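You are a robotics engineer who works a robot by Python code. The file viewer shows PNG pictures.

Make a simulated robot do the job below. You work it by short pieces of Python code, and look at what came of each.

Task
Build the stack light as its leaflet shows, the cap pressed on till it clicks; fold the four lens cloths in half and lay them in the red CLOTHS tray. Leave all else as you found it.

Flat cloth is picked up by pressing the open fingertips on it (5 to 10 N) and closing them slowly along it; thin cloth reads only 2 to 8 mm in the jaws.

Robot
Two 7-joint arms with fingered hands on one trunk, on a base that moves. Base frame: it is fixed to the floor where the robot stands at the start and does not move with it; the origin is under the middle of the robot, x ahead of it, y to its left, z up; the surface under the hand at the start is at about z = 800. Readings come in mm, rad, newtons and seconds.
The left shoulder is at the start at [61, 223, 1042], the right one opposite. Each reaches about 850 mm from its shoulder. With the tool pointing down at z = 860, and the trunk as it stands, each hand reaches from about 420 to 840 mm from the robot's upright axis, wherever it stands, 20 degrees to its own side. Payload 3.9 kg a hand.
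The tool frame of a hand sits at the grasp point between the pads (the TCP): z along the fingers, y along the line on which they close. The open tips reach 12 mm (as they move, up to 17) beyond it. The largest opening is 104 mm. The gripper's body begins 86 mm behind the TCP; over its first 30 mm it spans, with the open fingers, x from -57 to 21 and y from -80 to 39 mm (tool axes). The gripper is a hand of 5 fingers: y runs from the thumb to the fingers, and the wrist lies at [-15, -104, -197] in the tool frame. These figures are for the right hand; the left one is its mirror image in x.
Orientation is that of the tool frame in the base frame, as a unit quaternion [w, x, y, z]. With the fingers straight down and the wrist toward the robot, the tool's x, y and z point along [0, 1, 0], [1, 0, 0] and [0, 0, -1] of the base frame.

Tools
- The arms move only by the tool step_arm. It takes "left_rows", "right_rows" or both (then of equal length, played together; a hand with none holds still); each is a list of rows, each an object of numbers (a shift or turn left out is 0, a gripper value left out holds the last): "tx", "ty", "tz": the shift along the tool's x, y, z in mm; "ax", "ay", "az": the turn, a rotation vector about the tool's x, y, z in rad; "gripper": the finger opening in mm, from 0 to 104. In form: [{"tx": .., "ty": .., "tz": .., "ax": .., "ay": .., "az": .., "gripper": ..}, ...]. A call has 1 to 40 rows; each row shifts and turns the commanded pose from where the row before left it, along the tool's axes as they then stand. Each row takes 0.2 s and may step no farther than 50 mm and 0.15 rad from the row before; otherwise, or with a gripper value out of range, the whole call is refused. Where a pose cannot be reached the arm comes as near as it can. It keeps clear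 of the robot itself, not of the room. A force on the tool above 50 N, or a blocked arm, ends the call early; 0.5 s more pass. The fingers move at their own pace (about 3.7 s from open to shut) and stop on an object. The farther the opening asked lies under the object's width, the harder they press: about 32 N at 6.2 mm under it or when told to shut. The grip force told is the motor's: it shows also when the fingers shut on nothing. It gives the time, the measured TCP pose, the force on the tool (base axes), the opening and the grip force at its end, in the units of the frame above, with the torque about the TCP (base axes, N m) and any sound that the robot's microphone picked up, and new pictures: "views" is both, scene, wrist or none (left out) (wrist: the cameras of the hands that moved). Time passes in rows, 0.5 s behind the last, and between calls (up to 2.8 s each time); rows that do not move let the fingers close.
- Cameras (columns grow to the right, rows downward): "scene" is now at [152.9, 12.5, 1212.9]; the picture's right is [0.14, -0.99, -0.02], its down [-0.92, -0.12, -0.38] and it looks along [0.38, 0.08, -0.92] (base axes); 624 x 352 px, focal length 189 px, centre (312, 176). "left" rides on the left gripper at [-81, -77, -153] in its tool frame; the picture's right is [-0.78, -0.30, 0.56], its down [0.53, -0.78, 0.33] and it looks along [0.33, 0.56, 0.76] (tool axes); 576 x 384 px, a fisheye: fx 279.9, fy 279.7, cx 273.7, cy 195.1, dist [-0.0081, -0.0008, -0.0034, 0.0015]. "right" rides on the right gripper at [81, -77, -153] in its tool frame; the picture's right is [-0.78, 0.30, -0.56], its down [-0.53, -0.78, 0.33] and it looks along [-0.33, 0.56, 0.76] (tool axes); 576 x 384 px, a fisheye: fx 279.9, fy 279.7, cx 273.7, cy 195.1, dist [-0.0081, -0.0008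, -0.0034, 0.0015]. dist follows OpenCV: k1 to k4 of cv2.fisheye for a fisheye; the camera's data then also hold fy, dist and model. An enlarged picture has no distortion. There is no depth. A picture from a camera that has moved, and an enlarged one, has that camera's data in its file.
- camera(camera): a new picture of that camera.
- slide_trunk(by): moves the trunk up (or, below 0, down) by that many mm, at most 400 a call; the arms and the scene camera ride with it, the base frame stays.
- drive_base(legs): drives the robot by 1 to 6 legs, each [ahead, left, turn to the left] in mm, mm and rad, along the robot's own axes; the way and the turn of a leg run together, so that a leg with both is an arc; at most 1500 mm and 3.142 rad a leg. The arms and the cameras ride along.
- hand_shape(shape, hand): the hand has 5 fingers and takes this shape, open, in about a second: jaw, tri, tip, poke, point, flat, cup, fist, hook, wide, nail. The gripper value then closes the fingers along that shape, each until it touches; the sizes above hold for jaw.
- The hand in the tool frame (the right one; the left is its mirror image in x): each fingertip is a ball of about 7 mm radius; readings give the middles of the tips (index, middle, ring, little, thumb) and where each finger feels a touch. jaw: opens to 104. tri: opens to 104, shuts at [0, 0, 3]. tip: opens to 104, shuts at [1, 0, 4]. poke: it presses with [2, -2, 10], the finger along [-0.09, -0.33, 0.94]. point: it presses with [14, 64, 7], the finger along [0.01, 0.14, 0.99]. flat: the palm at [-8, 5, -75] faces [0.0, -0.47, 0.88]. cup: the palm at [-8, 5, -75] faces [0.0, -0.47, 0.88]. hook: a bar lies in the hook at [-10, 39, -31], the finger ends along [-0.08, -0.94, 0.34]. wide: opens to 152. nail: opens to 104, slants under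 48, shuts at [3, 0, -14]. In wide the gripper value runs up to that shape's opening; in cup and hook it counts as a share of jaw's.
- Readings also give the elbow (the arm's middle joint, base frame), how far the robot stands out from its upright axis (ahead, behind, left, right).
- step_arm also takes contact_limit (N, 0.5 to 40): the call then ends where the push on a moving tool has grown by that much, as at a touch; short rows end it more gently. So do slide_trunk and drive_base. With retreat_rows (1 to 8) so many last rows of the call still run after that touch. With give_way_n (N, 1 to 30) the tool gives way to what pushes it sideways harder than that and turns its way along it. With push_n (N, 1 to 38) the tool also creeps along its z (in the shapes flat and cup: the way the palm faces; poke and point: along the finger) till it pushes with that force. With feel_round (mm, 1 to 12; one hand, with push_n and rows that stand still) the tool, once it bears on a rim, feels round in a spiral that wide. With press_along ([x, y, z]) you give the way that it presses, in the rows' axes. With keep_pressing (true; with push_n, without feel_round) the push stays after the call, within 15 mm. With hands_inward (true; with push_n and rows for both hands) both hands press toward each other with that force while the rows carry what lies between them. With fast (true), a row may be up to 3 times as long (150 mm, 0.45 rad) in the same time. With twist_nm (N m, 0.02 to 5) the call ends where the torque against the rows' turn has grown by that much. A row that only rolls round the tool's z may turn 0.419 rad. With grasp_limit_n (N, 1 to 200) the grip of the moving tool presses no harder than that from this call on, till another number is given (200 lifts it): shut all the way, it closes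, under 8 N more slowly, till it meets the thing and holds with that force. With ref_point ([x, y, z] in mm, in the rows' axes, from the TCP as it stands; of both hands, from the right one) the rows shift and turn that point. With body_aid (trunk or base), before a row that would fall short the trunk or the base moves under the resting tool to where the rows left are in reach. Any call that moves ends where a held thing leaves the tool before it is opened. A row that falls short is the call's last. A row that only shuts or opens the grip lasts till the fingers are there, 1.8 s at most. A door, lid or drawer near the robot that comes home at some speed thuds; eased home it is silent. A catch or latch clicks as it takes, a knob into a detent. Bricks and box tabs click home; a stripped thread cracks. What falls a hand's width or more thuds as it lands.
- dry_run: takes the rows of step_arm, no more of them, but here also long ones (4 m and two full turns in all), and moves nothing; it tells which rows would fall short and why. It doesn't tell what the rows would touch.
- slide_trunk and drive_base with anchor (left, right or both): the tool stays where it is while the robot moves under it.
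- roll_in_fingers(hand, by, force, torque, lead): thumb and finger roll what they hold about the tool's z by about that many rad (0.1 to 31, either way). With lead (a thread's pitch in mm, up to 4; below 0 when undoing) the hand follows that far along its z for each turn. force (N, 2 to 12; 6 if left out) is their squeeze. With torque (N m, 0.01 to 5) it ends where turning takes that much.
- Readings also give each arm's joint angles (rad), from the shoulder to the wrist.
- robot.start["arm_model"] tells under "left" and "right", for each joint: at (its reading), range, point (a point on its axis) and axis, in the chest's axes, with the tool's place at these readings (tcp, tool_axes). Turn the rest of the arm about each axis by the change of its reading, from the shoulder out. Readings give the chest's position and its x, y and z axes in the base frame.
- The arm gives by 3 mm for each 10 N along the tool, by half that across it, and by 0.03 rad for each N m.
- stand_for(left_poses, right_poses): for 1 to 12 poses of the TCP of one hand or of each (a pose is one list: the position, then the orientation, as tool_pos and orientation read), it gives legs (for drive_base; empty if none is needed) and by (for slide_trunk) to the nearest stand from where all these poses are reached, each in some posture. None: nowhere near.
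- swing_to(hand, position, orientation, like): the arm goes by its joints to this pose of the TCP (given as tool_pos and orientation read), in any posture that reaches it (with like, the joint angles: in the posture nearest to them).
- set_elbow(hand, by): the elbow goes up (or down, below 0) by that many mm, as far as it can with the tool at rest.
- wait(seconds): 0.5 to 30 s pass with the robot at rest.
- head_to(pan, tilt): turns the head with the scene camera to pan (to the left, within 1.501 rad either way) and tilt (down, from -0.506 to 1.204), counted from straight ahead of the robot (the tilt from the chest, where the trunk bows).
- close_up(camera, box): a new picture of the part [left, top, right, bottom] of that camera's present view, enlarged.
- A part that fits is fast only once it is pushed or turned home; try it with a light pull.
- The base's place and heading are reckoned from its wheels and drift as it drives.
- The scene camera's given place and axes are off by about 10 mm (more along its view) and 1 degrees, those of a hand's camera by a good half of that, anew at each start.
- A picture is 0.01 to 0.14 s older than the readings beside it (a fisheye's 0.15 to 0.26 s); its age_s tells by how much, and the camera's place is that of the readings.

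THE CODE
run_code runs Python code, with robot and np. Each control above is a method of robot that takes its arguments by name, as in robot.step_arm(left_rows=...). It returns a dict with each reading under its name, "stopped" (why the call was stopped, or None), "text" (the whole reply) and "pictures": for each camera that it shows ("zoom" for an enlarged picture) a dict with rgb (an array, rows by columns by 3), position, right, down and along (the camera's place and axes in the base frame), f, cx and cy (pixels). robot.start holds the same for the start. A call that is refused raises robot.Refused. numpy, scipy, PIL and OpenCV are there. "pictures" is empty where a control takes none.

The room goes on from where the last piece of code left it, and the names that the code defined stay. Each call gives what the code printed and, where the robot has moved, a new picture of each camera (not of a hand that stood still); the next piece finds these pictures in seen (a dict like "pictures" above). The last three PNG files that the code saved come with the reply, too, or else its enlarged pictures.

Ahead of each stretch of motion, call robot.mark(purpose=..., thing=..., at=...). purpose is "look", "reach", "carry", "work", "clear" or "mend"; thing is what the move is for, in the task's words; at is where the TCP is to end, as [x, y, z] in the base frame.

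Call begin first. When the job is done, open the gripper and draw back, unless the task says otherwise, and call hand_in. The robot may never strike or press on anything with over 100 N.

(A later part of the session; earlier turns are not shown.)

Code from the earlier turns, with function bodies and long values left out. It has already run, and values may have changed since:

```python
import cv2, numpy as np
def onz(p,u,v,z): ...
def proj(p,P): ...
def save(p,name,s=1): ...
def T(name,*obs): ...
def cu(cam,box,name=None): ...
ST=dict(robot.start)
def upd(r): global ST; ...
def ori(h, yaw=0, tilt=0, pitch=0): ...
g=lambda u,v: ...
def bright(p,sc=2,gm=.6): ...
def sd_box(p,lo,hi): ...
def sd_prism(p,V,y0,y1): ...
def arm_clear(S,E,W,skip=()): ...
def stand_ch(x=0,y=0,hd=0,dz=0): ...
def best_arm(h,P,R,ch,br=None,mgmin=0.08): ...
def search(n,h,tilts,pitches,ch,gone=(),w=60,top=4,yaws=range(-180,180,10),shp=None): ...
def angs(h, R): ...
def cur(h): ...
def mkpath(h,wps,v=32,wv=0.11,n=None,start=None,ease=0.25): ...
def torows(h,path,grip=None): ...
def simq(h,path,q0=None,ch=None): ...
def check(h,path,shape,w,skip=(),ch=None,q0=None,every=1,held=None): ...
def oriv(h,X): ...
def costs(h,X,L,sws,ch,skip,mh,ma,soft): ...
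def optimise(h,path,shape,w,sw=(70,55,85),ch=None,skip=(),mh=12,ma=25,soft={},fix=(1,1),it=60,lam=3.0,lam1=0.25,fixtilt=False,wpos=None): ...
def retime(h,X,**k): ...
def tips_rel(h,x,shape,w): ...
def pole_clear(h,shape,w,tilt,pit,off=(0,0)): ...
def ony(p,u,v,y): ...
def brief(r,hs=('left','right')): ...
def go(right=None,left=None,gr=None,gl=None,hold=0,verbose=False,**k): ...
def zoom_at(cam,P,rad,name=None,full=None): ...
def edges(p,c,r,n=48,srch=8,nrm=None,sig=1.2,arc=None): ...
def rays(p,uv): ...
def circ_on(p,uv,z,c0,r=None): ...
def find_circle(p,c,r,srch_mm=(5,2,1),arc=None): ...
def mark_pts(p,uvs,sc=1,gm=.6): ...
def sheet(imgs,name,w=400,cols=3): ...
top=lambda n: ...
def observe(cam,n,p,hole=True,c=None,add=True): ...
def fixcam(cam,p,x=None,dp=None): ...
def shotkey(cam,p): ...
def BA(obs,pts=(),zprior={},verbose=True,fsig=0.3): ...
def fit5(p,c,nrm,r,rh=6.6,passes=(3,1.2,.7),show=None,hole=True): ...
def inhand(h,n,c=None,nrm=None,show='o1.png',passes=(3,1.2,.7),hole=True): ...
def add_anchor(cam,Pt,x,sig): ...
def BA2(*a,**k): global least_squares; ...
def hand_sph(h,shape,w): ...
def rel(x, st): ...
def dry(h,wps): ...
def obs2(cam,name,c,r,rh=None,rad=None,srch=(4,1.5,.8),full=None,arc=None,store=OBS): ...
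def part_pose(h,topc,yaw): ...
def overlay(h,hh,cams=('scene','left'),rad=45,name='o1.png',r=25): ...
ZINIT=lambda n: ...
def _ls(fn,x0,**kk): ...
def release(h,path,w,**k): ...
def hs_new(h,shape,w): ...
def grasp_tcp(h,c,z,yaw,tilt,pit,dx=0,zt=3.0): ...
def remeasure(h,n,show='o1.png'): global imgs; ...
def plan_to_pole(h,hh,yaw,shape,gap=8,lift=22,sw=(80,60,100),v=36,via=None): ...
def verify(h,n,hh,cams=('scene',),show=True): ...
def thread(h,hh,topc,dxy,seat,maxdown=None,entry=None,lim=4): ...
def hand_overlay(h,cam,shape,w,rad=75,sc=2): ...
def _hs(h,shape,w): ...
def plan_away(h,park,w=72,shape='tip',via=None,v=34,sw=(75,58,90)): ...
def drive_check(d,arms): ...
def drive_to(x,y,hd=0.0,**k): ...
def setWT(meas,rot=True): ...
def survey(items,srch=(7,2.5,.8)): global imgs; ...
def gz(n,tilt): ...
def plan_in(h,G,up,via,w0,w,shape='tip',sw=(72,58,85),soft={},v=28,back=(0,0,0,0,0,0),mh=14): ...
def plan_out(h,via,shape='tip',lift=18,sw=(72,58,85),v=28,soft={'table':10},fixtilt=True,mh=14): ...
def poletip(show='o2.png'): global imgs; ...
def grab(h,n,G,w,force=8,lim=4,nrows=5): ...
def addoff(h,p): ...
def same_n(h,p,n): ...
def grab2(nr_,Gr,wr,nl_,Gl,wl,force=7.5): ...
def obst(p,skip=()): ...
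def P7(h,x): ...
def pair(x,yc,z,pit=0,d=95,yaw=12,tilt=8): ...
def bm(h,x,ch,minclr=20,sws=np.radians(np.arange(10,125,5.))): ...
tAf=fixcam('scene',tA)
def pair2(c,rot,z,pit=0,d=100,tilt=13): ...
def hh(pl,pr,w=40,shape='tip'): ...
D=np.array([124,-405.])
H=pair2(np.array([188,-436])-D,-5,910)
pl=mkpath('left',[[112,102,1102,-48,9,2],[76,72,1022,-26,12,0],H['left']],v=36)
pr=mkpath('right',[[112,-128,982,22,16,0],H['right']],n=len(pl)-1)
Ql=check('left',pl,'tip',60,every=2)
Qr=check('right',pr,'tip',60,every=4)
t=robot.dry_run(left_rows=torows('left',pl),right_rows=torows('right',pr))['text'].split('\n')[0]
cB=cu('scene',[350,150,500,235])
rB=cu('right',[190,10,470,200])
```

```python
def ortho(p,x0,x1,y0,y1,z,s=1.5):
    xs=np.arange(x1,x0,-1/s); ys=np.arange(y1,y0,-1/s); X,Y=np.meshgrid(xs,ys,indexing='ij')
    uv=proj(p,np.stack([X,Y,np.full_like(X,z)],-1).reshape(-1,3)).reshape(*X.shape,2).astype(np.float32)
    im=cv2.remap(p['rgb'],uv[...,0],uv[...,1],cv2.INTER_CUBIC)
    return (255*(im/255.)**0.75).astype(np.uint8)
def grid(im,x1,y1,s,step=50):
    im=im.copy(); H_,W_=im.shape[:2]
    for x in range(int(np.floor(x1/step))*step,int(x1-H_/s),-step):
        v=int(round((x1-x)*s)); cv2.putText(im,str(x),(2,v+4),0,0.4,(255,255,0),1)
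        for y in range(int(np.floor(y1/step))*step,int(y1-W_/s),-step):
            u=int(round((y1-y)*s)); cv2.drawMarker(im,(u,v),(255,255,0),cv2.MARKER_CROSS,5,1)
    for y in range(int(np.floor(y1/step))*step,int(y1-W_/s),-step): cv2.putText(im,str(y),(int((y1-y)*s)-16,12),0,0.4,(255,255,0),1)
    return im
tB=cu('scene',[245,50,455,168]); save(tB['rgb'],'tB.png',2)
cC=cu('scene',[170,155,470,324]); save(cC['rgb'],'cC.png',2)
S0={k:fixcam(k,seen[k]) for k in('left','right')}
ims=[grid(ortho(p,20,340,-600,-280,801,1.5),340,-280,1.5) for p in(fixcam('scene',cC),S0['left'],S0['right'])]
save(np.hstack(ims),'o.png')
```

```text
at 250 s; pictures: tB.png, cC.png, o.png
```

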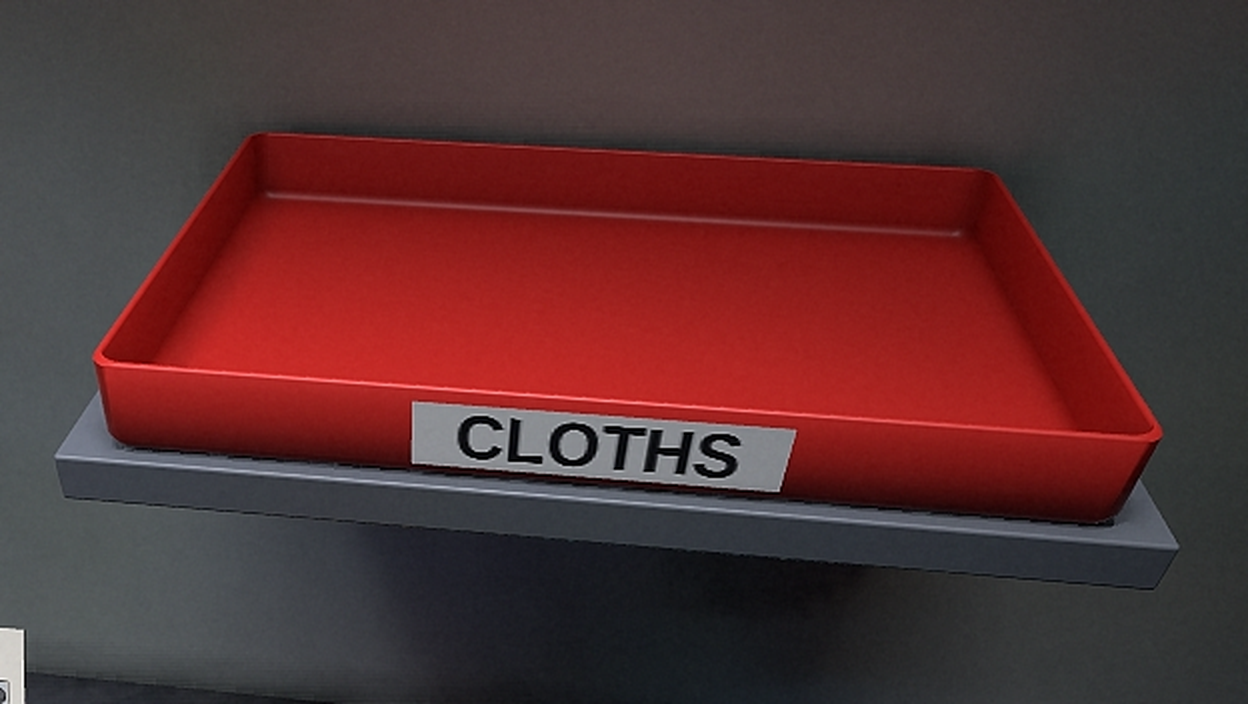

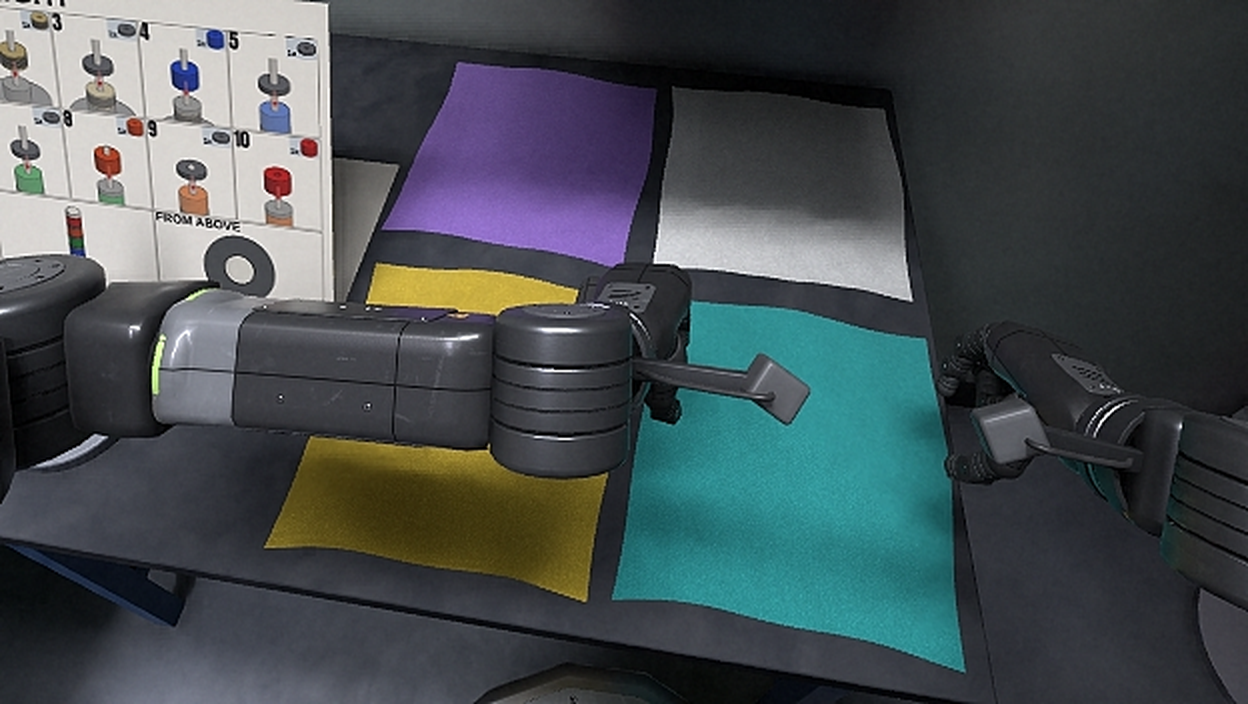

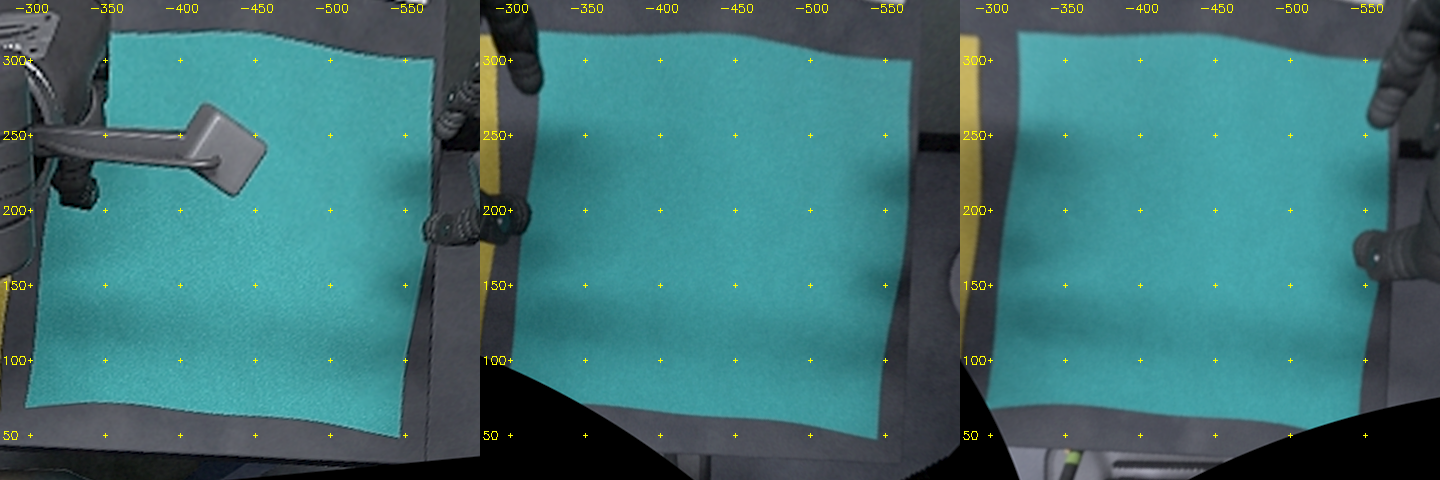

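```python
tBf=fixcam('scene',tB); cCf=fixcam('scene',cC)
for n,pts in {'purple':[(458,63),(657,89),(625,262),(382,231)],'white':[(673,87),(885,105),(914,302),(654,266)],'yellow':[(374,263),(587,601),(264,547)],'teal':[(926,339),(965,671),(611,599)],'foot':[(399,164)]}.items():
    print(n,[onz(cCf,*g(*p),801).round().tolist()[:2] for p in pts])
T('shelf TL',(tAf,g(142,451)),(tBf,g(56,455))); T('shelf TR',(tAf,g(1162,520)),(tBf,g(1179,547)))
T('shelf BL',(tAf,g(133,485)),(tBf,g(63,497))); T('shelf BR',(tAf,g(1117,557)),(tBf,g(1157,589)))
T('label TL',(tAf,g(502,399)),(tBf,g(412,402)));T('label TR',(tAf,g(852,420)),(tBf,g(796,430)));T('label BL',(tAf,g(470,453)),(tBf,g(411,463)));T('label BR',(tAf,g(807,476)),(tBf,g(780,492)))
for z in(1255,1258,1261): 
    print('rim',z,[onz(tBf,*g(*p),z).round().tolist()[:2] for p in [(251,133),(995,170),(1165,440),(90,361)]],[onz(tAf,*g(*p),z).round().tolist()[:2] for p in [(114,191),(794,222),(1184,424),(215,369)]])
for z in(1219,1222,1225): print('floor',z,[onz(tBf,*g(*p),z).round().tolist()[:2] for p in [(268,196),(962,235),(160,362),(1072,428)]])
```

```text
purple [[617.0, -64.0], [596.0, -311.0], [354.0, -288.0], [366.0, -39.0]]
white [[602.0, -330.0], [597.0, -581.0], [337.0, -565.0], [352.0, -317.0]]
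yellow [[329.0, -42.0], [66.0, -279.0], [77.0, -30.0]]
teal [[300.0, -569.0], [49.0, -546.0], [69.0, -296.0]]
foot [[453.0, -34.0]]
shelf TL [ 346. -105. 1219.] [0.3 0.3]
shelf TR [ 322. -560. 1222.] [0.3 0.3]
shelf BL [ 341. -106. 1202.] [0.5 0.5]
shelf BR [ 324. -563. 1200.] [0.7 0.7]
label TL [ 343. -259. 1255.] [0.2 0.2]
label TR [ 334. -407. 1256.] [0.3 0.3]
label BL [ 342. -259. 1228.] [0.3 0.3]
label BR [ 333. -407. 1229.] [0.1 0.1]
rim 1255 [[652.0, -136.0], [637.0, -563.0], [343.0, -547.0], [362.0, -122.0]] [[657.0, -147.0], [641.0, -575.0], [351.0, -561.0], [363.0, -132.0]]
rim 1258 [[642.0, -138.0], [627.0, -559.0], [338.0, -543.0], [356.0, -125.0]] [[645.0, -144.0], [629.0, -566.0], [343.0, -552.0], [355.0, -129.0]]
rim 1261 [[632.0, -140.0], [618.0, -555.0], [332.0, -540.0], [351.0, -127.0]] [[634.0, -140.0], [618.0, -557.0], [336.0, -543.0], [348.0, -126.0]]
floor 1219 [[653.0, -143.0], [637.0, -558.0], [434.0, -129.0], [416.0, -551.0]]
floor 1222 [[645.0, -145.0], [629.0, -554.0], [428.0, -131.0], [410.0, -548.0]]
floor 1225 [[637.0, -146.0], [621.0, -551.0], [422.0, -133.0], [405.0, -545.0]]
at 250 s; pictures: none, as the robot has not moved
```

```python
print(ST['left_fingertips'],ST['right_fingertips'])
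TC=np.array([486,-340.]); TR=np.radians(-2.3); TM=np.array([[np.cos(TR),-np.sin(TR)],[np.sin(TR),np.cos(TR)]])
tw=lambda u,v:TC+TM@np.array([u,v],float)
if '_obst3' not in globals(): _obst3=obst
def obst(p,skip=()):
    o=_obst3(p,skip); q=p.copy(); q[...,:2]=(p[...,:2]-TC)@TM
    if 'shelf' in o:
        o['shelf']=sd_box(q,[-153,-232,1198],[170,232,1221])
        o['rim']=np.minimum.reduce([sd_box(q,[-144,-210,1220],[-139,210,1261]),sd_box(q,[139,-210,1220],[144,210,1261]),sd_box(q,[-144,-210,1220],[144,-205,1261]),sd_box(q,[-144,205,1220],[144,210,1261])])
        o['brk']=np.minimum(*[sd_prism(q,[(160,1200),(-40,1200),(160,1080)],v-25,v+25) for v in(-195,195)])
    for k in skip: o.pop(k,None)
    return o
def both(wl,wr,**k):
    pl=mkpath('left',wl,**k); pr=mkpath('right',wr,**k); n=max(len(pl),len(pr))-1
    k.pop('n',None); return mkpath('left',wl,n=n,**k),mkpath('right',wr,n=n,**k)
G={'left':np.array([191.5,-336,816,-4.6,13,0.8]),'right':np.array([176,-538,816,-4.6,13,0.8])}
pl,pr=both([G['left']],[G['right']],v=26)
check('left',pl,'tip',42,every=9);check('right',pr,'tip',42,every=9);print(hh(pl,pr))
robot.mark(purpose='reach',thing='teal lens cloth',at=[176,-538,812])
r=go(left=pl,right=pr,gl=42,gr=42)
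r=upd(robot.step_arm(left_rows=[dict(tx=0)]*5,right_rows=[dict(tx=0)]*5,push_n=7)); print(r['text'])
```

```text
[[-0.2, 27.4, 3.8], [9.3, -4.4, -47.3], [25.0, -6.9, -55.5], [37.2, -8.9, -61.9], [-0.4, -28.7, 3.3]] [[0.2, 27.8, 3.2], [-7.3, -2.8, -46.9], [-25.1, -7.4, -55.3], [-36.6, -8.4, -61.6], [-0.5, -29.6, 3.0]]
0 [195, -332, 910, -5, 13, 0] table:99 shelf:207 | sw 63 arm table:147 base:80 base:107 | j4 0.42
5 [192, -336, 816, -5, 13, 1] table:5 leaf:241 | sw 61 arm table:142 base:102 base:98 | j4 0.64
0 [176, -531, 911, -6, 13, 0] table:100 shelf:220 | sw 97 arm shelf:236 shelf:236 shelf:236 | j4 0.17
5 [176, -538, 816, -5, 13, 1] table:5 shelf:278 | sw 102 arm table:163 table:163 table:163 | j4 0.42
[50. 51. 52. 53. 54. 54.]
t 252.2 stopped: None | base [-153.9, -291.0, -0.018] chest [-182.4, -296.9, 1273.4] [0.9999, -0.0162, -0.0005]
   right [177.0, -540.4, 815.1, -4.7, 13.2, 0.8] F [-0.3, -0.5, -0.3] T [0.11, -0.08, 0.04] w 43.0 ff 0.0 sw 101 E [-71.0, -815.0, 1154.0] q [0.579, 1.176, -1.468, 2.093, -0.003, -0.77, 1.723]
   left [192.3, -338.2, 816.0, -4.8, 12.8, 0.5] F [0.6, -0.2, -0.6] T [-0.01, 0.04, -0.01] w 39.6 ff 0.0 sw 61 E [65.0, 30.0, 1038.0] q [0.709, 0.391, -1.564, 1.876, 0.054, -1.262, 1.641]
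   > left joints allow a turn about the tool's z of: [6.283, -1.745]
   > right joints allow a turn about the tool's z of: [2.094, -5.585]
clock: 253.5
left_tool_pos: [192.7, -338.7, 812.6]
left_orientation: [0.079, 0.733, 0.671, -0.079]
left_wrist_force: [0.5, 1.7, 6.5]
left_mean force: [0.3, 1.11, 4.89]
left_torque: [0.05, 0.25, -0.07]
left_grip_width: 40.7
left_finger_force: 0.0
left_shape: tip
left_fingertips: [[-0.2, 27.4, 3.8], [9.3, -4.4, -47.3], [25.0, -6.9, -55.5], [37.2, -8.9, -61.9], [1.0, -29.2, 3.2]]
left_touch: [-, -, -, -, [6.4, -31.0, 11.1]]
left_joint angles: [0.703, 0.387, -1.562, 1.861, 0.056, -1.251, 1.635]
left_elbow: [64.0, 29.0, 1037.0]
right_tool_pos: [177.1, -538.7, 812.9]
right_orientation: [-0.074, 0.729, 0.675, 0.088]
right_wrist_force: [-1.4, -2.1, 9.1]
right_mean force: [-0.92, -1.53, 4.95]
right_torque: [0.08, 0.19, 0.08]
right_grip_width: 41.6
right_finger_force: 0.1
right_shape: tip
right_fingertips: [[0.2, 27.8, 3.2], [-7.3, -2.8, -46.9], [-25.1, -7.4, -55.3], [-36.6, -8.4, -61.6], [-0.7, -29.1, 3.0]]
right_touch: [-, -, -, -, [-6.5, -31.2, 10.6]]
right_joint angles: [0.579, 1.168, -1.468, 2.082, 0.003, -0.77, 1.717]
right_elbow: [-69.0, -814.0, 1152.0]
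left joints allow a turn about the tool's z of: [6.283, -1.92]
right joints allow a turn about the tool's z of: [2.094, -5.585]
trunk travel left (down, up): [-388.0, 4.0]
robot x, y, heading: [-153.9, -291.1, -0.018]
stands out: [400.0, 300.0, 380.0, 590.0]
chest position: [-183.8, -296.3, 1273.5]
chest axes: [[0.9999, -0.0162, 0.0006], [0.0162, 0.9999, 0.0008], [-0.0006, -0.0008, 1.0]]
head pan, tilt: [0.098, 0.798]
at 254 s; pictures: scene, right, left
```

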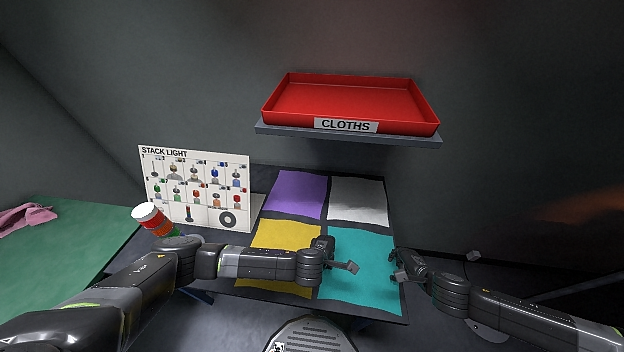

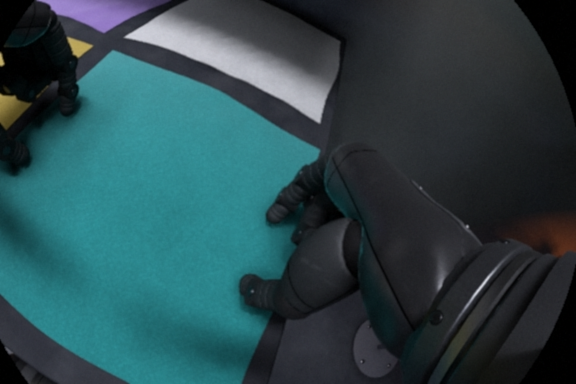

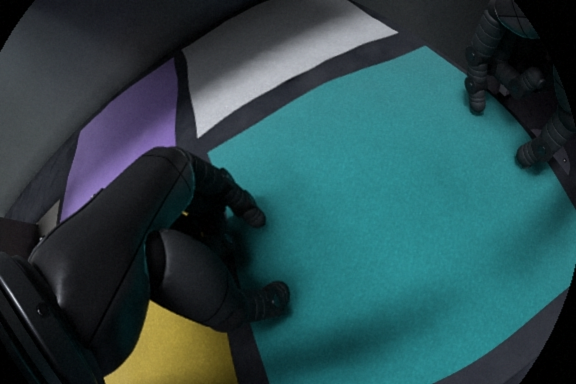

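```python
a=cu('left',[440,60,576,190]); b=cu('right',[0,60,120,190]); c=cu('left',[210,180,320,330]); d=cu('right',[220,180,330,330])
save(np.vstack([np.hstack([bright(a,1),bright(b,1)]),np.hstack([bright(c,1),bright(d,1)])]),'z.png')
```

```text
at 254 s; pictures: z.png
```

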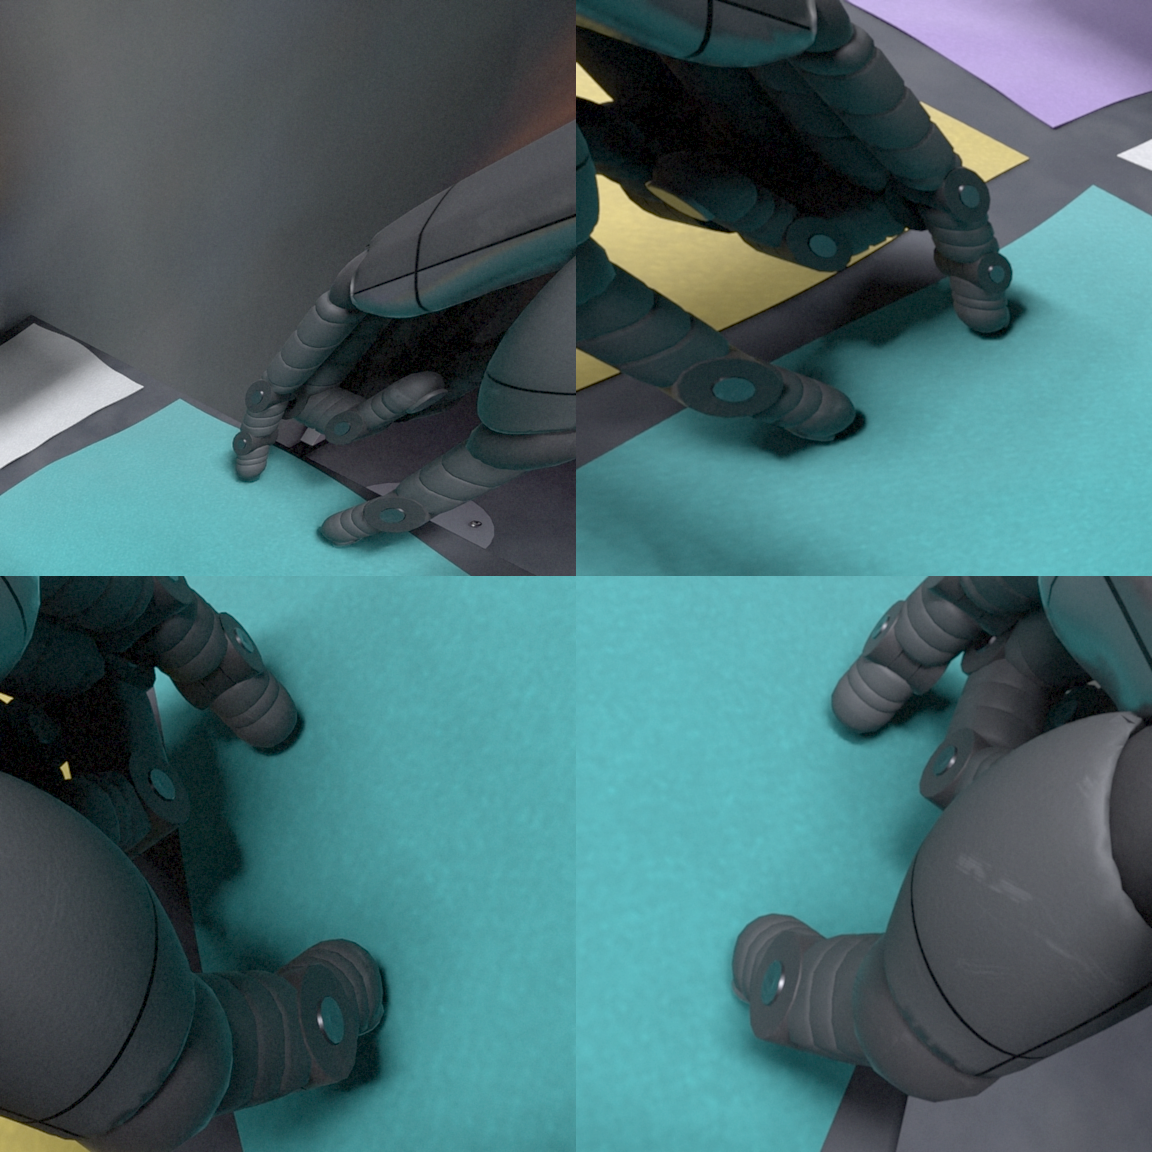

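```python
def rel(h,ds):
    a=cur(h); return np.array([a]+[a+np.array(d,float) for d in ds])
ds=[[0,0,-0.5,0,0,-0.9],[0,0,-1.0,0,0,-1.8],[0,0,-1.4,0,0,-2.7]]
robot.mark(purpose='work',thing='teal lens cloth',at=[177,-538,811])
r=go(left=rel('left',ds),right=rel('right',ds),hold=3,push_n=7)
```

```text
t 255.3 stopped: None | base [-153.9, -291.1, -0.018] chest [-183.9, -296.6, 1273.5] [0.9999, -0.0162, 0.0007]
   left_mean force [0.41, 0.8, 5.52]
   left_touch [[5.1, 28.3, 11.2], None, None, None, None]
   right_mean force [-1.63, -1.96, 7.64]
   right [177.7, -539.5, 813.2, -4.5, 13.4, -1.3] F [-2.0, -1.4, 6.6] T [0.09, -0.27, 0.01] w 38.9 ff 0.1 sw 101 E [-66.0, -814.0, 1155.0] q [0.607, 1.168, -1.475, 2.075, 0.084, -0.761, 1.674]
   left [193.5, -339.4, 812.3, -4.7, 13.0, -1.1] F [0.1, 1.0, 6.0] T [-0.07, -0.18, -0.01] w 42.1 ff 0.0 sw 61 E [65.0, 28.0, 1038.0] q [0.709, 0.384, -1.548, 1.852, 0.096, -1.248, 1.625]
   > left joints allow a turn about the tool's z of: [6.283, -1.92]
   > right joints allow a turn about the tool's z of: [2.094, -5.76]
at 255 s; pictures: scene
```

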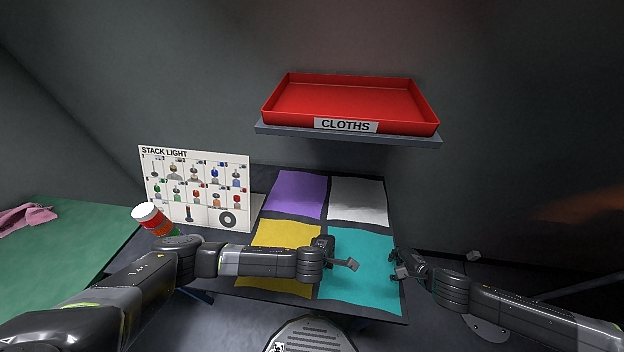

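```python
def pinch(dp={'left':0,'right':0},w0=42,hs=('left','right'),lead=3,push=7,lim=15,step=4):
    gs=[float(w0)]*lead+[float(x) for x in np.arange(w0-step,3,-step)]+[0.]*4
    a={}
    for h in hs:
        ds=[[0,0,0,0,0,dp[h]*min(1,(i+1)/2)] for i in range(len(gs))]
        a[h]=rel(h,ds); a['g'+h[0]]=gs
    return go(**a,push_n=push,grasp_limit_n=lim)
r=pinch({'left':0.7,'right':1.1})
a=cu('left',[440,60,576,190]); b=cu('right',[0,60,120,190]); c=cu('left',[210,180,320,330]); d=cu('right',[220,180,330,330])
save(np.vstack([np.hstack([bright(a,1),bright(b,1)]),np.hstack([bright(c,1),bright(d,1)])]),'z.png'); print(ST['left_fingertips'],ST['right_fingertips'])
```

```text
t 257.1 stopped: stopped in row 5 (left hand): the held thing left the tool; the commanded pose is now the measured one | base [-154.0, -291.1, -0.018] chest [-184.3, -296.5, 1273.5] [0.9999, -0.0162, 0.001]
   left_mean force [0.55, 0.71, 4.86]
   left_touch [[5.4, 23.8, 11.1], None, None, None, [5.5, -34.8, 12.2]]
   right_mean force [-0.68, -0.75, 4.06]
   right_touch [None, None, None, None, [-5.2, -28.9, 11.8]]
   right [176.6, -538.1, 812.4, -4.5, 13.4, -0.6] F [-0.7, -0.3, 6.4] T [0.1, -0.14, 0.03] w 30.8 ff 0.0 sw 100 E [-67.0, -813.0, 1153.0] q [0.592, 1.164, -1.468, 2.077, 0.051, -0.766, 1.689]
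   left [191.3, -340.7, 812.3, -4.8, 13.1, -1.0] F [-1.7, 0.1, 7.5] T [-0.04, 0.08, -0.05] w 33.6 ff 0.0 sw 61 E [64.0, 27.0, 1037.0] q [0.702, 0.382, -1.548, 1.854, 0.089, -1.25, 1.625]
   > left joints allow a turn about the tool's z of: [6.283, -1.92]
   > right joints allow a turn about the tool's z of: [2.094, -5.585]
   > stopped in row 5 (left hand): the held thing left the tool; the commanded pose is now the measured one
[[0.0, 23.0, 4.3], [9.3, -4.4, -47.3], [25.0, -6.9, -55.5], [37.2, -8.2, -61.8], [0.1, -32.2, 4.7]] [[1.0, 22.9, 4.0], [-8.2, -3.5, -46.8], [-25.0, -7.6, -55.7], [-36.6, -8.4, -61.6], [0.3, -27.2, 4.5]]
at 257 s; pictures: scene, z.png
```

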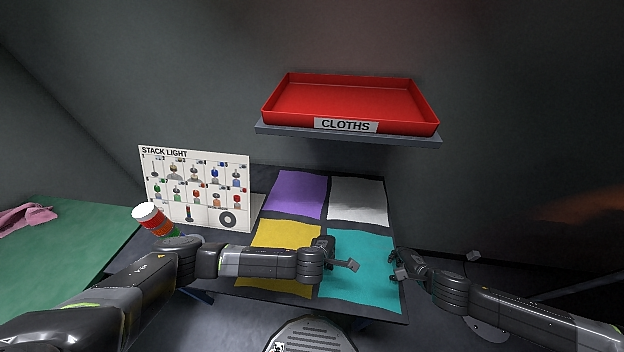

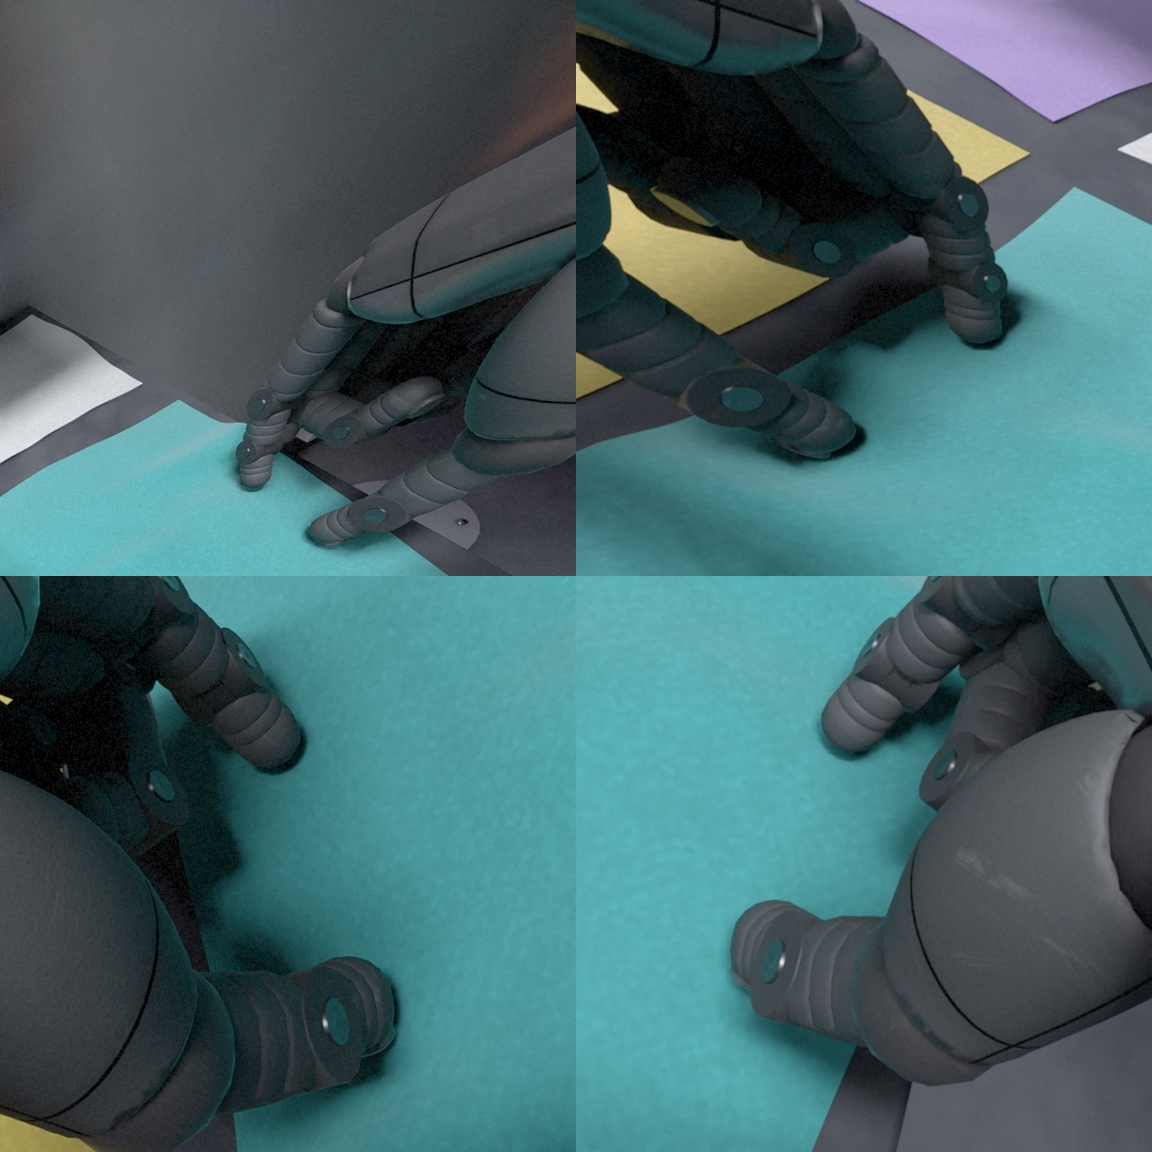

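```python
gs=[28.,24,20,16,12,8,4,0,0,0,0,0]
rows=[dict(gripper=float(x)) for x in gs]
r=upd(robot.step_arm(left_rows=rows,right_rows=rows,push_n=6,grasp_limit_n=15)); brief(r)
def look4():
    a=cu('left',[440,60,576,190]); b=cu('right',[0,60,120,190]); c=cu('left',[210,180,320,330]); d=cu('right',[220,180,330,330])
    save(np.vstack([np.hstack([bright(a,1),bright(b,1)]),np.hstack([bright(c,1),bright(d,1)])]),'z.png'); print(ST['left_fingertips'][::4],ST['right_fingertips'][::4])
look4()
```

```text
t 265.1 stopped: stopped in row 2 (right hand): the held thing left the tool; the commanded pose is now the measured one | base [-153.9, -291.1, -0.018] chest [-182.8, -296.5, 1273.4] [0.9999, -0.0161, -0.0002]
   left_mean force [2.02, -1.54, 6.42]
   right_mean force [-1.17, -0.47, 5.8]
   left [194.1, -340.4, 812.3, -4.7, 13.1, -0.9] F [0.4, -0.4, -0.5] T [0.0, 0.02, -0.01] w 34.0 ff 0.0 sw 60 E [64.0, 27.0, 1036.0] q [0.7, 0.382, -1.543, 1.852, 0.086, -1.25, 1.621]
   right [178.0, -538.5, 812.3, -4.5, 13.5, -0.7] F [-0.2, -0.6, 6.2] T [0.15, -0.11, 0.05] w 23.0 ff 0.1 sw 101 E [-68.0, -813.0, 1152.0] q [0.588, 1.166, -1.463, 2.077, 0.054, -0.764, 1.686]
[[-0.6, 21.7, 4.2], [-0.2, -25.3, 2.7]] [[-0.3, 18.9, 3.6], [1.1, -21.7, 3.0]]
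at 266 s; pictures: scene, right, left, z.png
```

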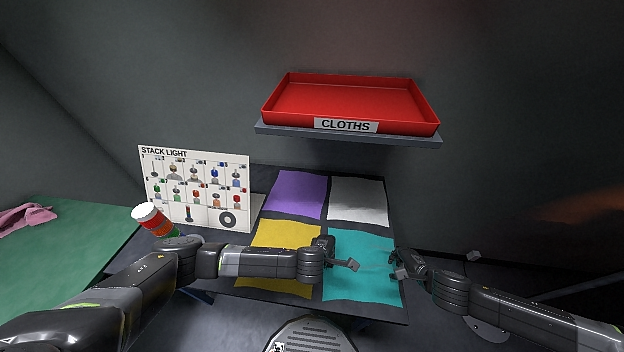

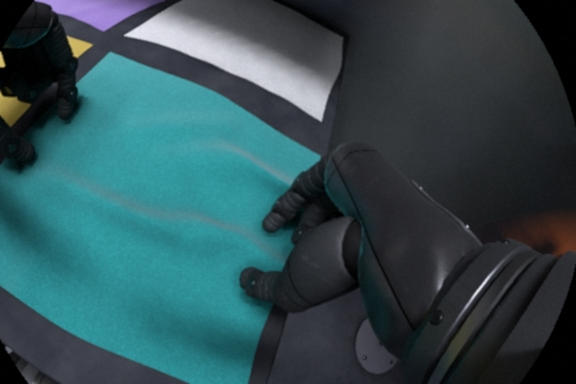

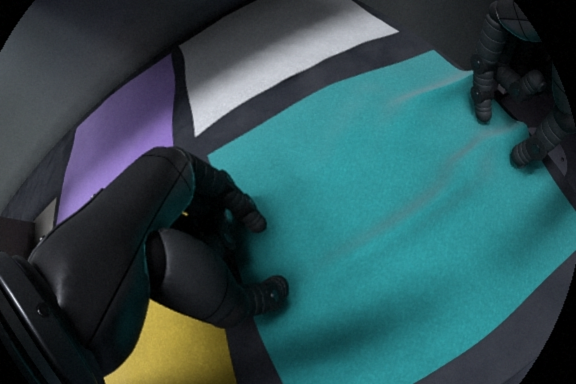

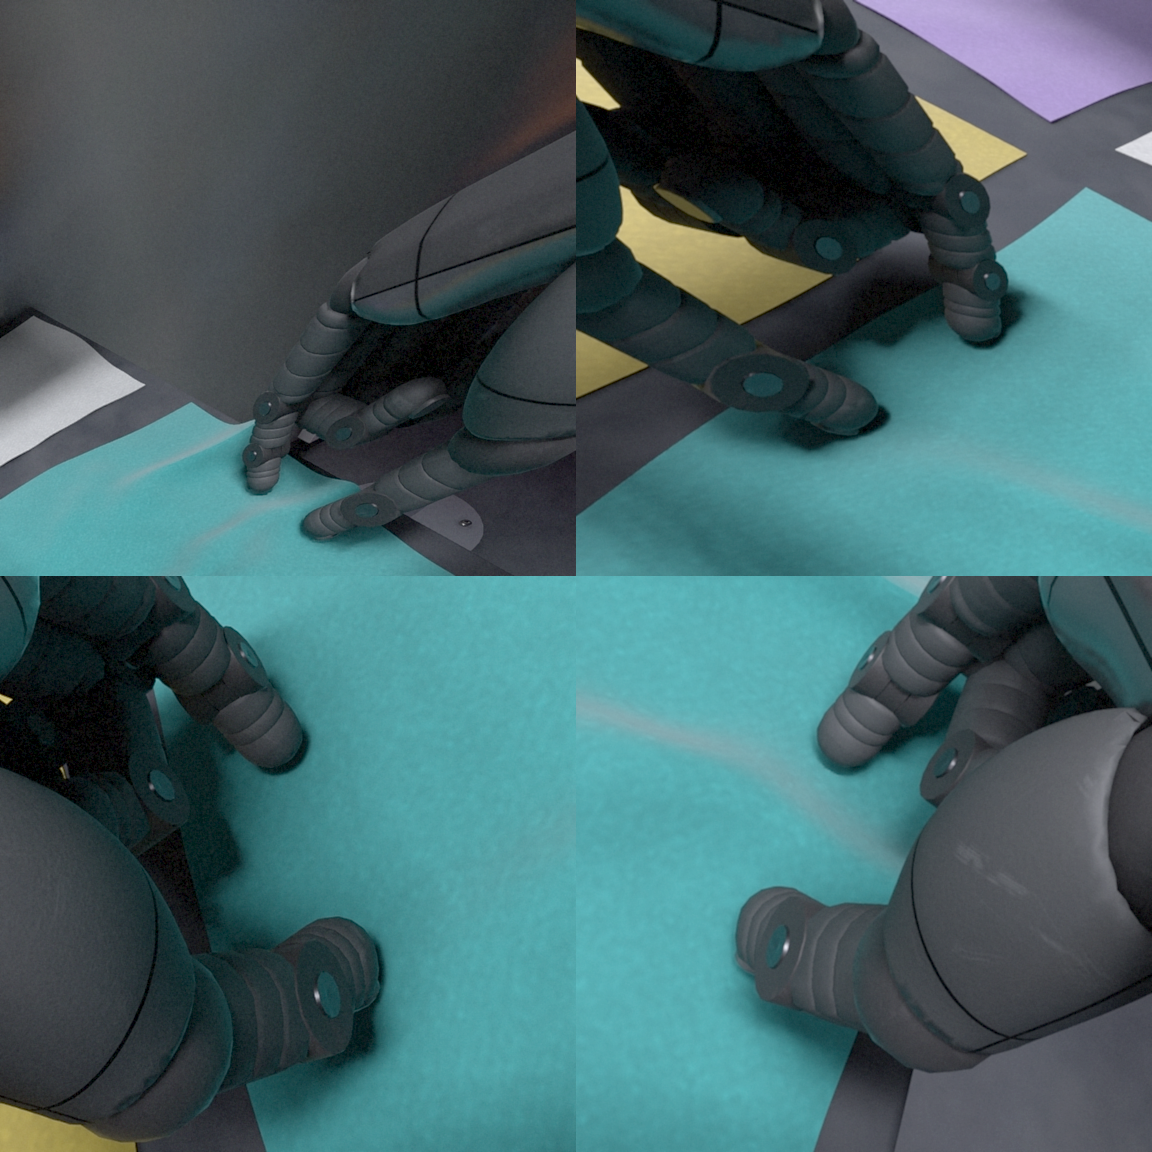

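```python
print(r['text'])
def top(x0,x1,y0,y1,z=801,s=1.5,box=None,name='o.png',hands=('left','right')):
    full=robot.camera(camera='scene')['pictures']['scene']
    uv=proj(full,[[x,y,z] for x in(x0,x1) for y in(y0,y1)]); lo=np.maximum(uv.min(0)-3,0); hi=np.minimum(uv.max(0)+3,[624,352])
    ps=[fixcam('scene',cu('scene',[*lo,*hi]))]+[fixcam(h,robot.camera(camera=h)['pictures'][h]) for h in hands]
    ims=[]
    for p in ps:
        im=grid(ortho(p,x0,x1,y0,y1,z,s),x1,y1,s)
        for h in('left','right'):
            a=cur(h); R=ori(h,*a[3:])
            for t in ST[h+'_fingertips'][::4]:
                P=a[:3]+R@np.array(t); cv2.circle(im,(int((y1-P[1])*s),int((x1-P[0])*s)),4,(255,0,0),1)
        ims.append(im)
    save(np.hstack(ims),name); return ps
_=top(20,340,-600,-280)
```

```text
clock: 265.1
left_tool_pos: [194.1, -340.4, 812.3]
left_orientation: [0.072, 0.73, 0.674, -0.089]
left_wrist_force: [0.4, -0.4, -0.5]
left_mean force: [2.02, -1.54, 6.42]
left_torque: [0.0, 0.02, -0.01]
left_grip_width: 34.0
left_finger_force: 0.0
left_shape: tip
left_fingertips: [[-0.6, 21.7, 4.2], [9.3, -4.4, -47.3], [25.0, -6.9, -55.5], [37.2, -8.2, -61.8], [-0.2, -25.3, 2.7]]
left_joint angles: [0.7, 0.382, -1.543, 1.852, 0.086, -1.25, 1.621]
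left_elbow: [64.0, 27.0, 1036.0]
right_tool_pos: [178.0, -538.5, 812.3]
right_orientation: [-0.084, 0.73, 0.674, 0.082]
right_wrist_force: [-0.2, -0.6, 6.2]
right_mean force: [-1.17, -0.47, 5.8]
right_torque: [0.15, -0.11, 0.05]
right_grip_width: 23.0
right_finger_force: 0.1
right_shape: tip
right_fingertips: [[-0.3, 18.9, 3.6], [-8.8, -2.6, -47.4], [-25.0, -7.6, -55.7], [-36.6, -8.4, -61.6], [1.1, -21.7, 3.0]]
right_joint angles: [0.588, 1.166, -1.463, 2.077, 0.054, -0.764, 1.686]
right_elbow: [-68.0, -813.0, 1152.0]
left joints allow a turn about the tool's z of: [6.283, -1.92]
right joints allow a turn about the tool's z of: [2.094, -5.585]
trunk travel left (down, up): [-388.0, 4.0]
robot x, y, heading: [-153.9, -291.1, -0.018]
stands out: [400.0, 300.0, 380.0, 590.0]
chest position: [-182.8, -296.5, 1273.4]
chest axes: [[0.9999, -0.0161, -0.0002], [0.0161, 0.9999, 0.0009], [0.0002, -0.0009, 1.0]]
head pan, tilt: [0.098, 0.798]
stopped in row 2 (right hand): the held thing left the tool; the commanded pose is now the measured one
at 268 s; pictures: o.png
```

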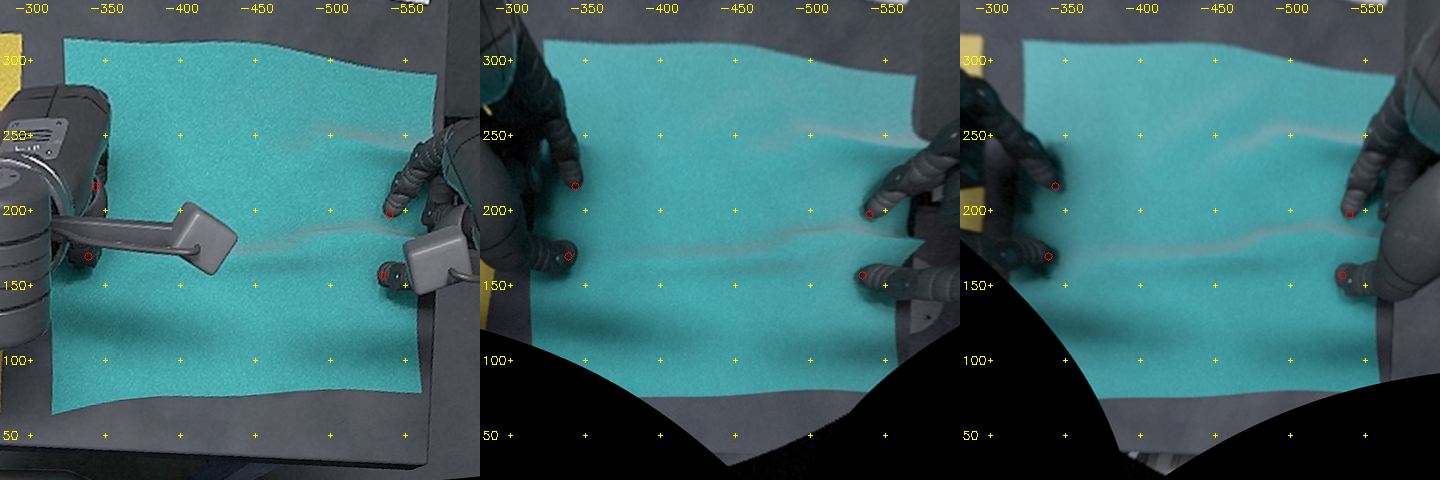

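```python
robot.mark(purpose='mend',thing='teal lens cloth',at=[186,-538,830])
dl=[[0,0,5,0,0,0.3],[0,0,12,0,0,0.6],[0,0,17,0,0,0.7],[0,0,18,0,0,0.7]]; dr=[[0,0,5,0,0,0.2],[1,0,12,0,0,0.4],[5,0,17,0,0,0.5],[8,0,18,0,0,0.5]]
r=go(left=rel('left',dl),right=rel('right',dr),gl=[36,48,48,48],gr=[27,48,48,48],hold=2,grasp_limit_n=200)
ps=top(20,340,-600,-280)
a=cu('left',[380,20,576,260]); b=cu('right',[180,120,340,380]); save(np.hstack([bright(a,1),bright(b,1)]),'z.png')
```

```text
t 269.4 stopped: None | base [-153.9, -291.1, -0.018] chest [-182.3, -297.0, 1273.4] [0.9999, -0.0162, -0.0006]
   left_mean force [0.47, -0.46, -0.61]
   right_mean force [-0.95, -0.77, -0.4]
   right [185.2, -539.2, 827.4, -4.5, 13.4, -0.3] F [-1.1, -0.7, -0.4] T [0.14, -0.19, 0.02] w 47.6 ff 0.0 sw 100 E [-67.0, -816.0, 1159.0] q [0.614, 1.182, -1.449, 2.105, 0.101, -0.778, 1.655]
   left [194.4, -340.4, 829.8, -4.8, 13.0, -0.4] F [0.7, -0.4, -0.7] T [0.02, 0.05, -0.01] w 47.4 ff 0.0 sw 60 E [67.0, 29.0, 1040.0] q [0.714, 0.387, -1.527, 1.901, 0.099, -1.295, 1.607]
   > left joints allow a turn about the tool's z of: [6.283, -1.745]
   > right joints allow a turn about the tool's z of: [2.094, -5.76]
at 269 s; pictures: scene, right, left, o.png, z.png
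```

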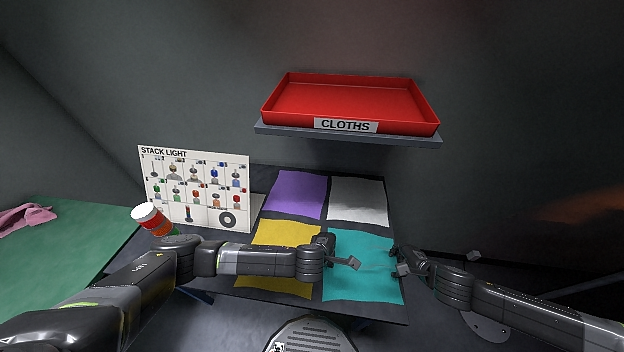

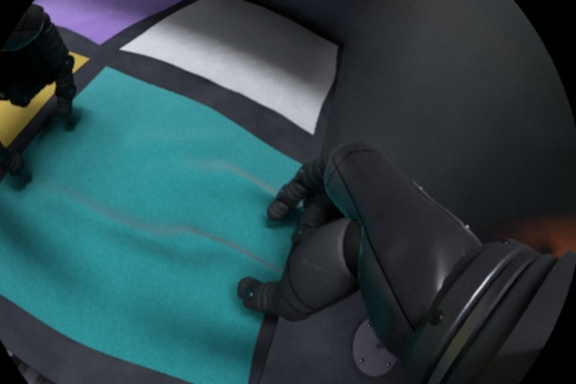

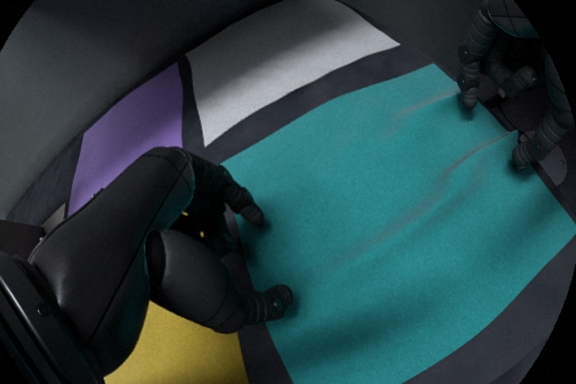

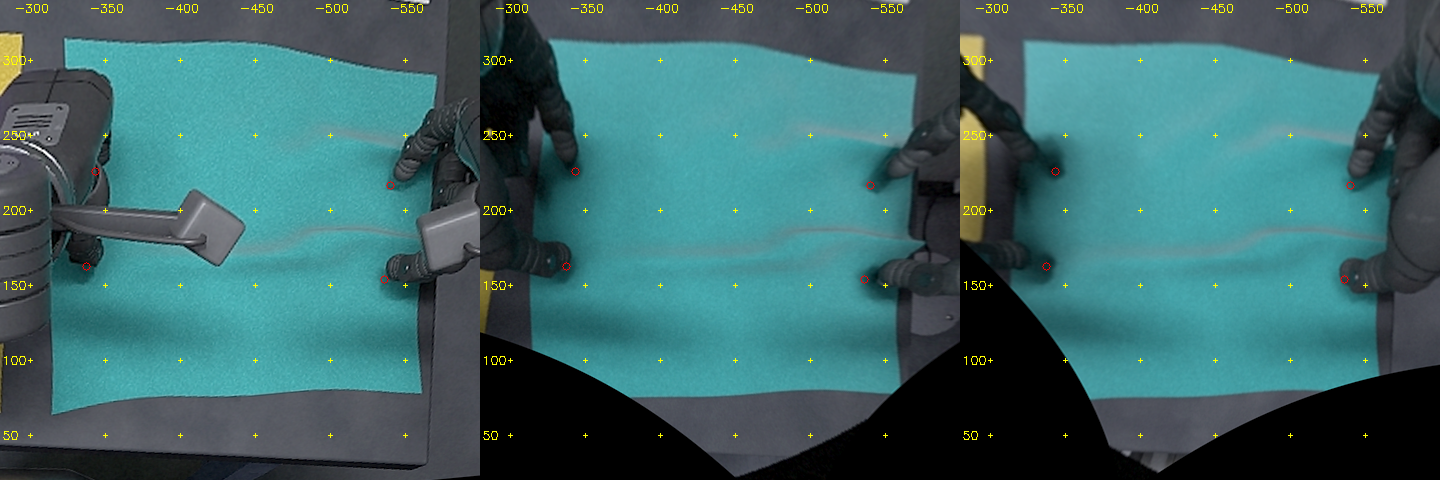

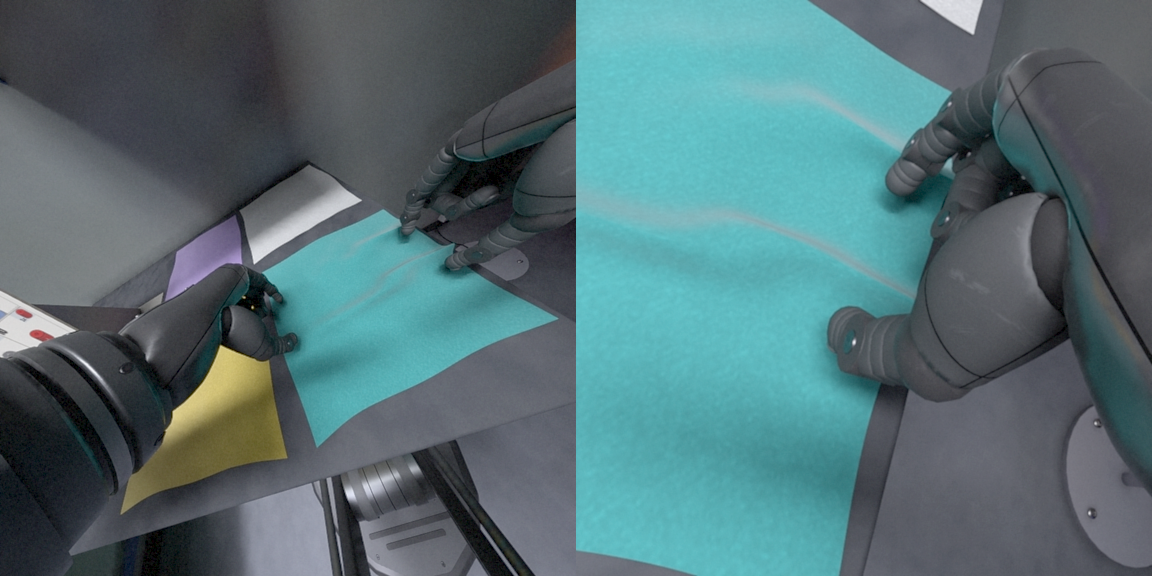

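```python
a=fixcam('left',cu('left',[425,55,545,175]))
# view of the edge as a section: project on the vertical plane through the right edge
xs=np.arange(310,60,-0.25); zs=np.arange(850,780,-0.25); Zz,Xx=np.meshgrid(zs,xs,indexing='ij'); Yy=-559-(Xx-80)*(11/210.)
f=fixcam('left',robot.camera(camera='left')['pictures']['left'])
out=[]
for p in(a,f):
    uv=proj(p,np.stack([Xx,Yy,Zz],-1).reshape(-1,3)).reshape(*Xx.shape,2).astype(np.float32); im=cv2.remap(p['rgb'],uv[...,0],uv[...,1],cv2.INTER_CUBIC); im=(255*(im/255.)**.6).astype(np.uint8)
    for x in range(300,60,-20): cv2.putText(im,str(x),((310-x)*4-12,12),0,0.4,(255,255,0),1); cv2.drawMarker(im,((310-x)*4,196),(255,255,0),0,5,1)
    out.append(im)
save(np.vstack(out),'e.png'); save(bright(a,2),'z.png')
```

```text
at 269 s; pictures: e.png, z.png
```

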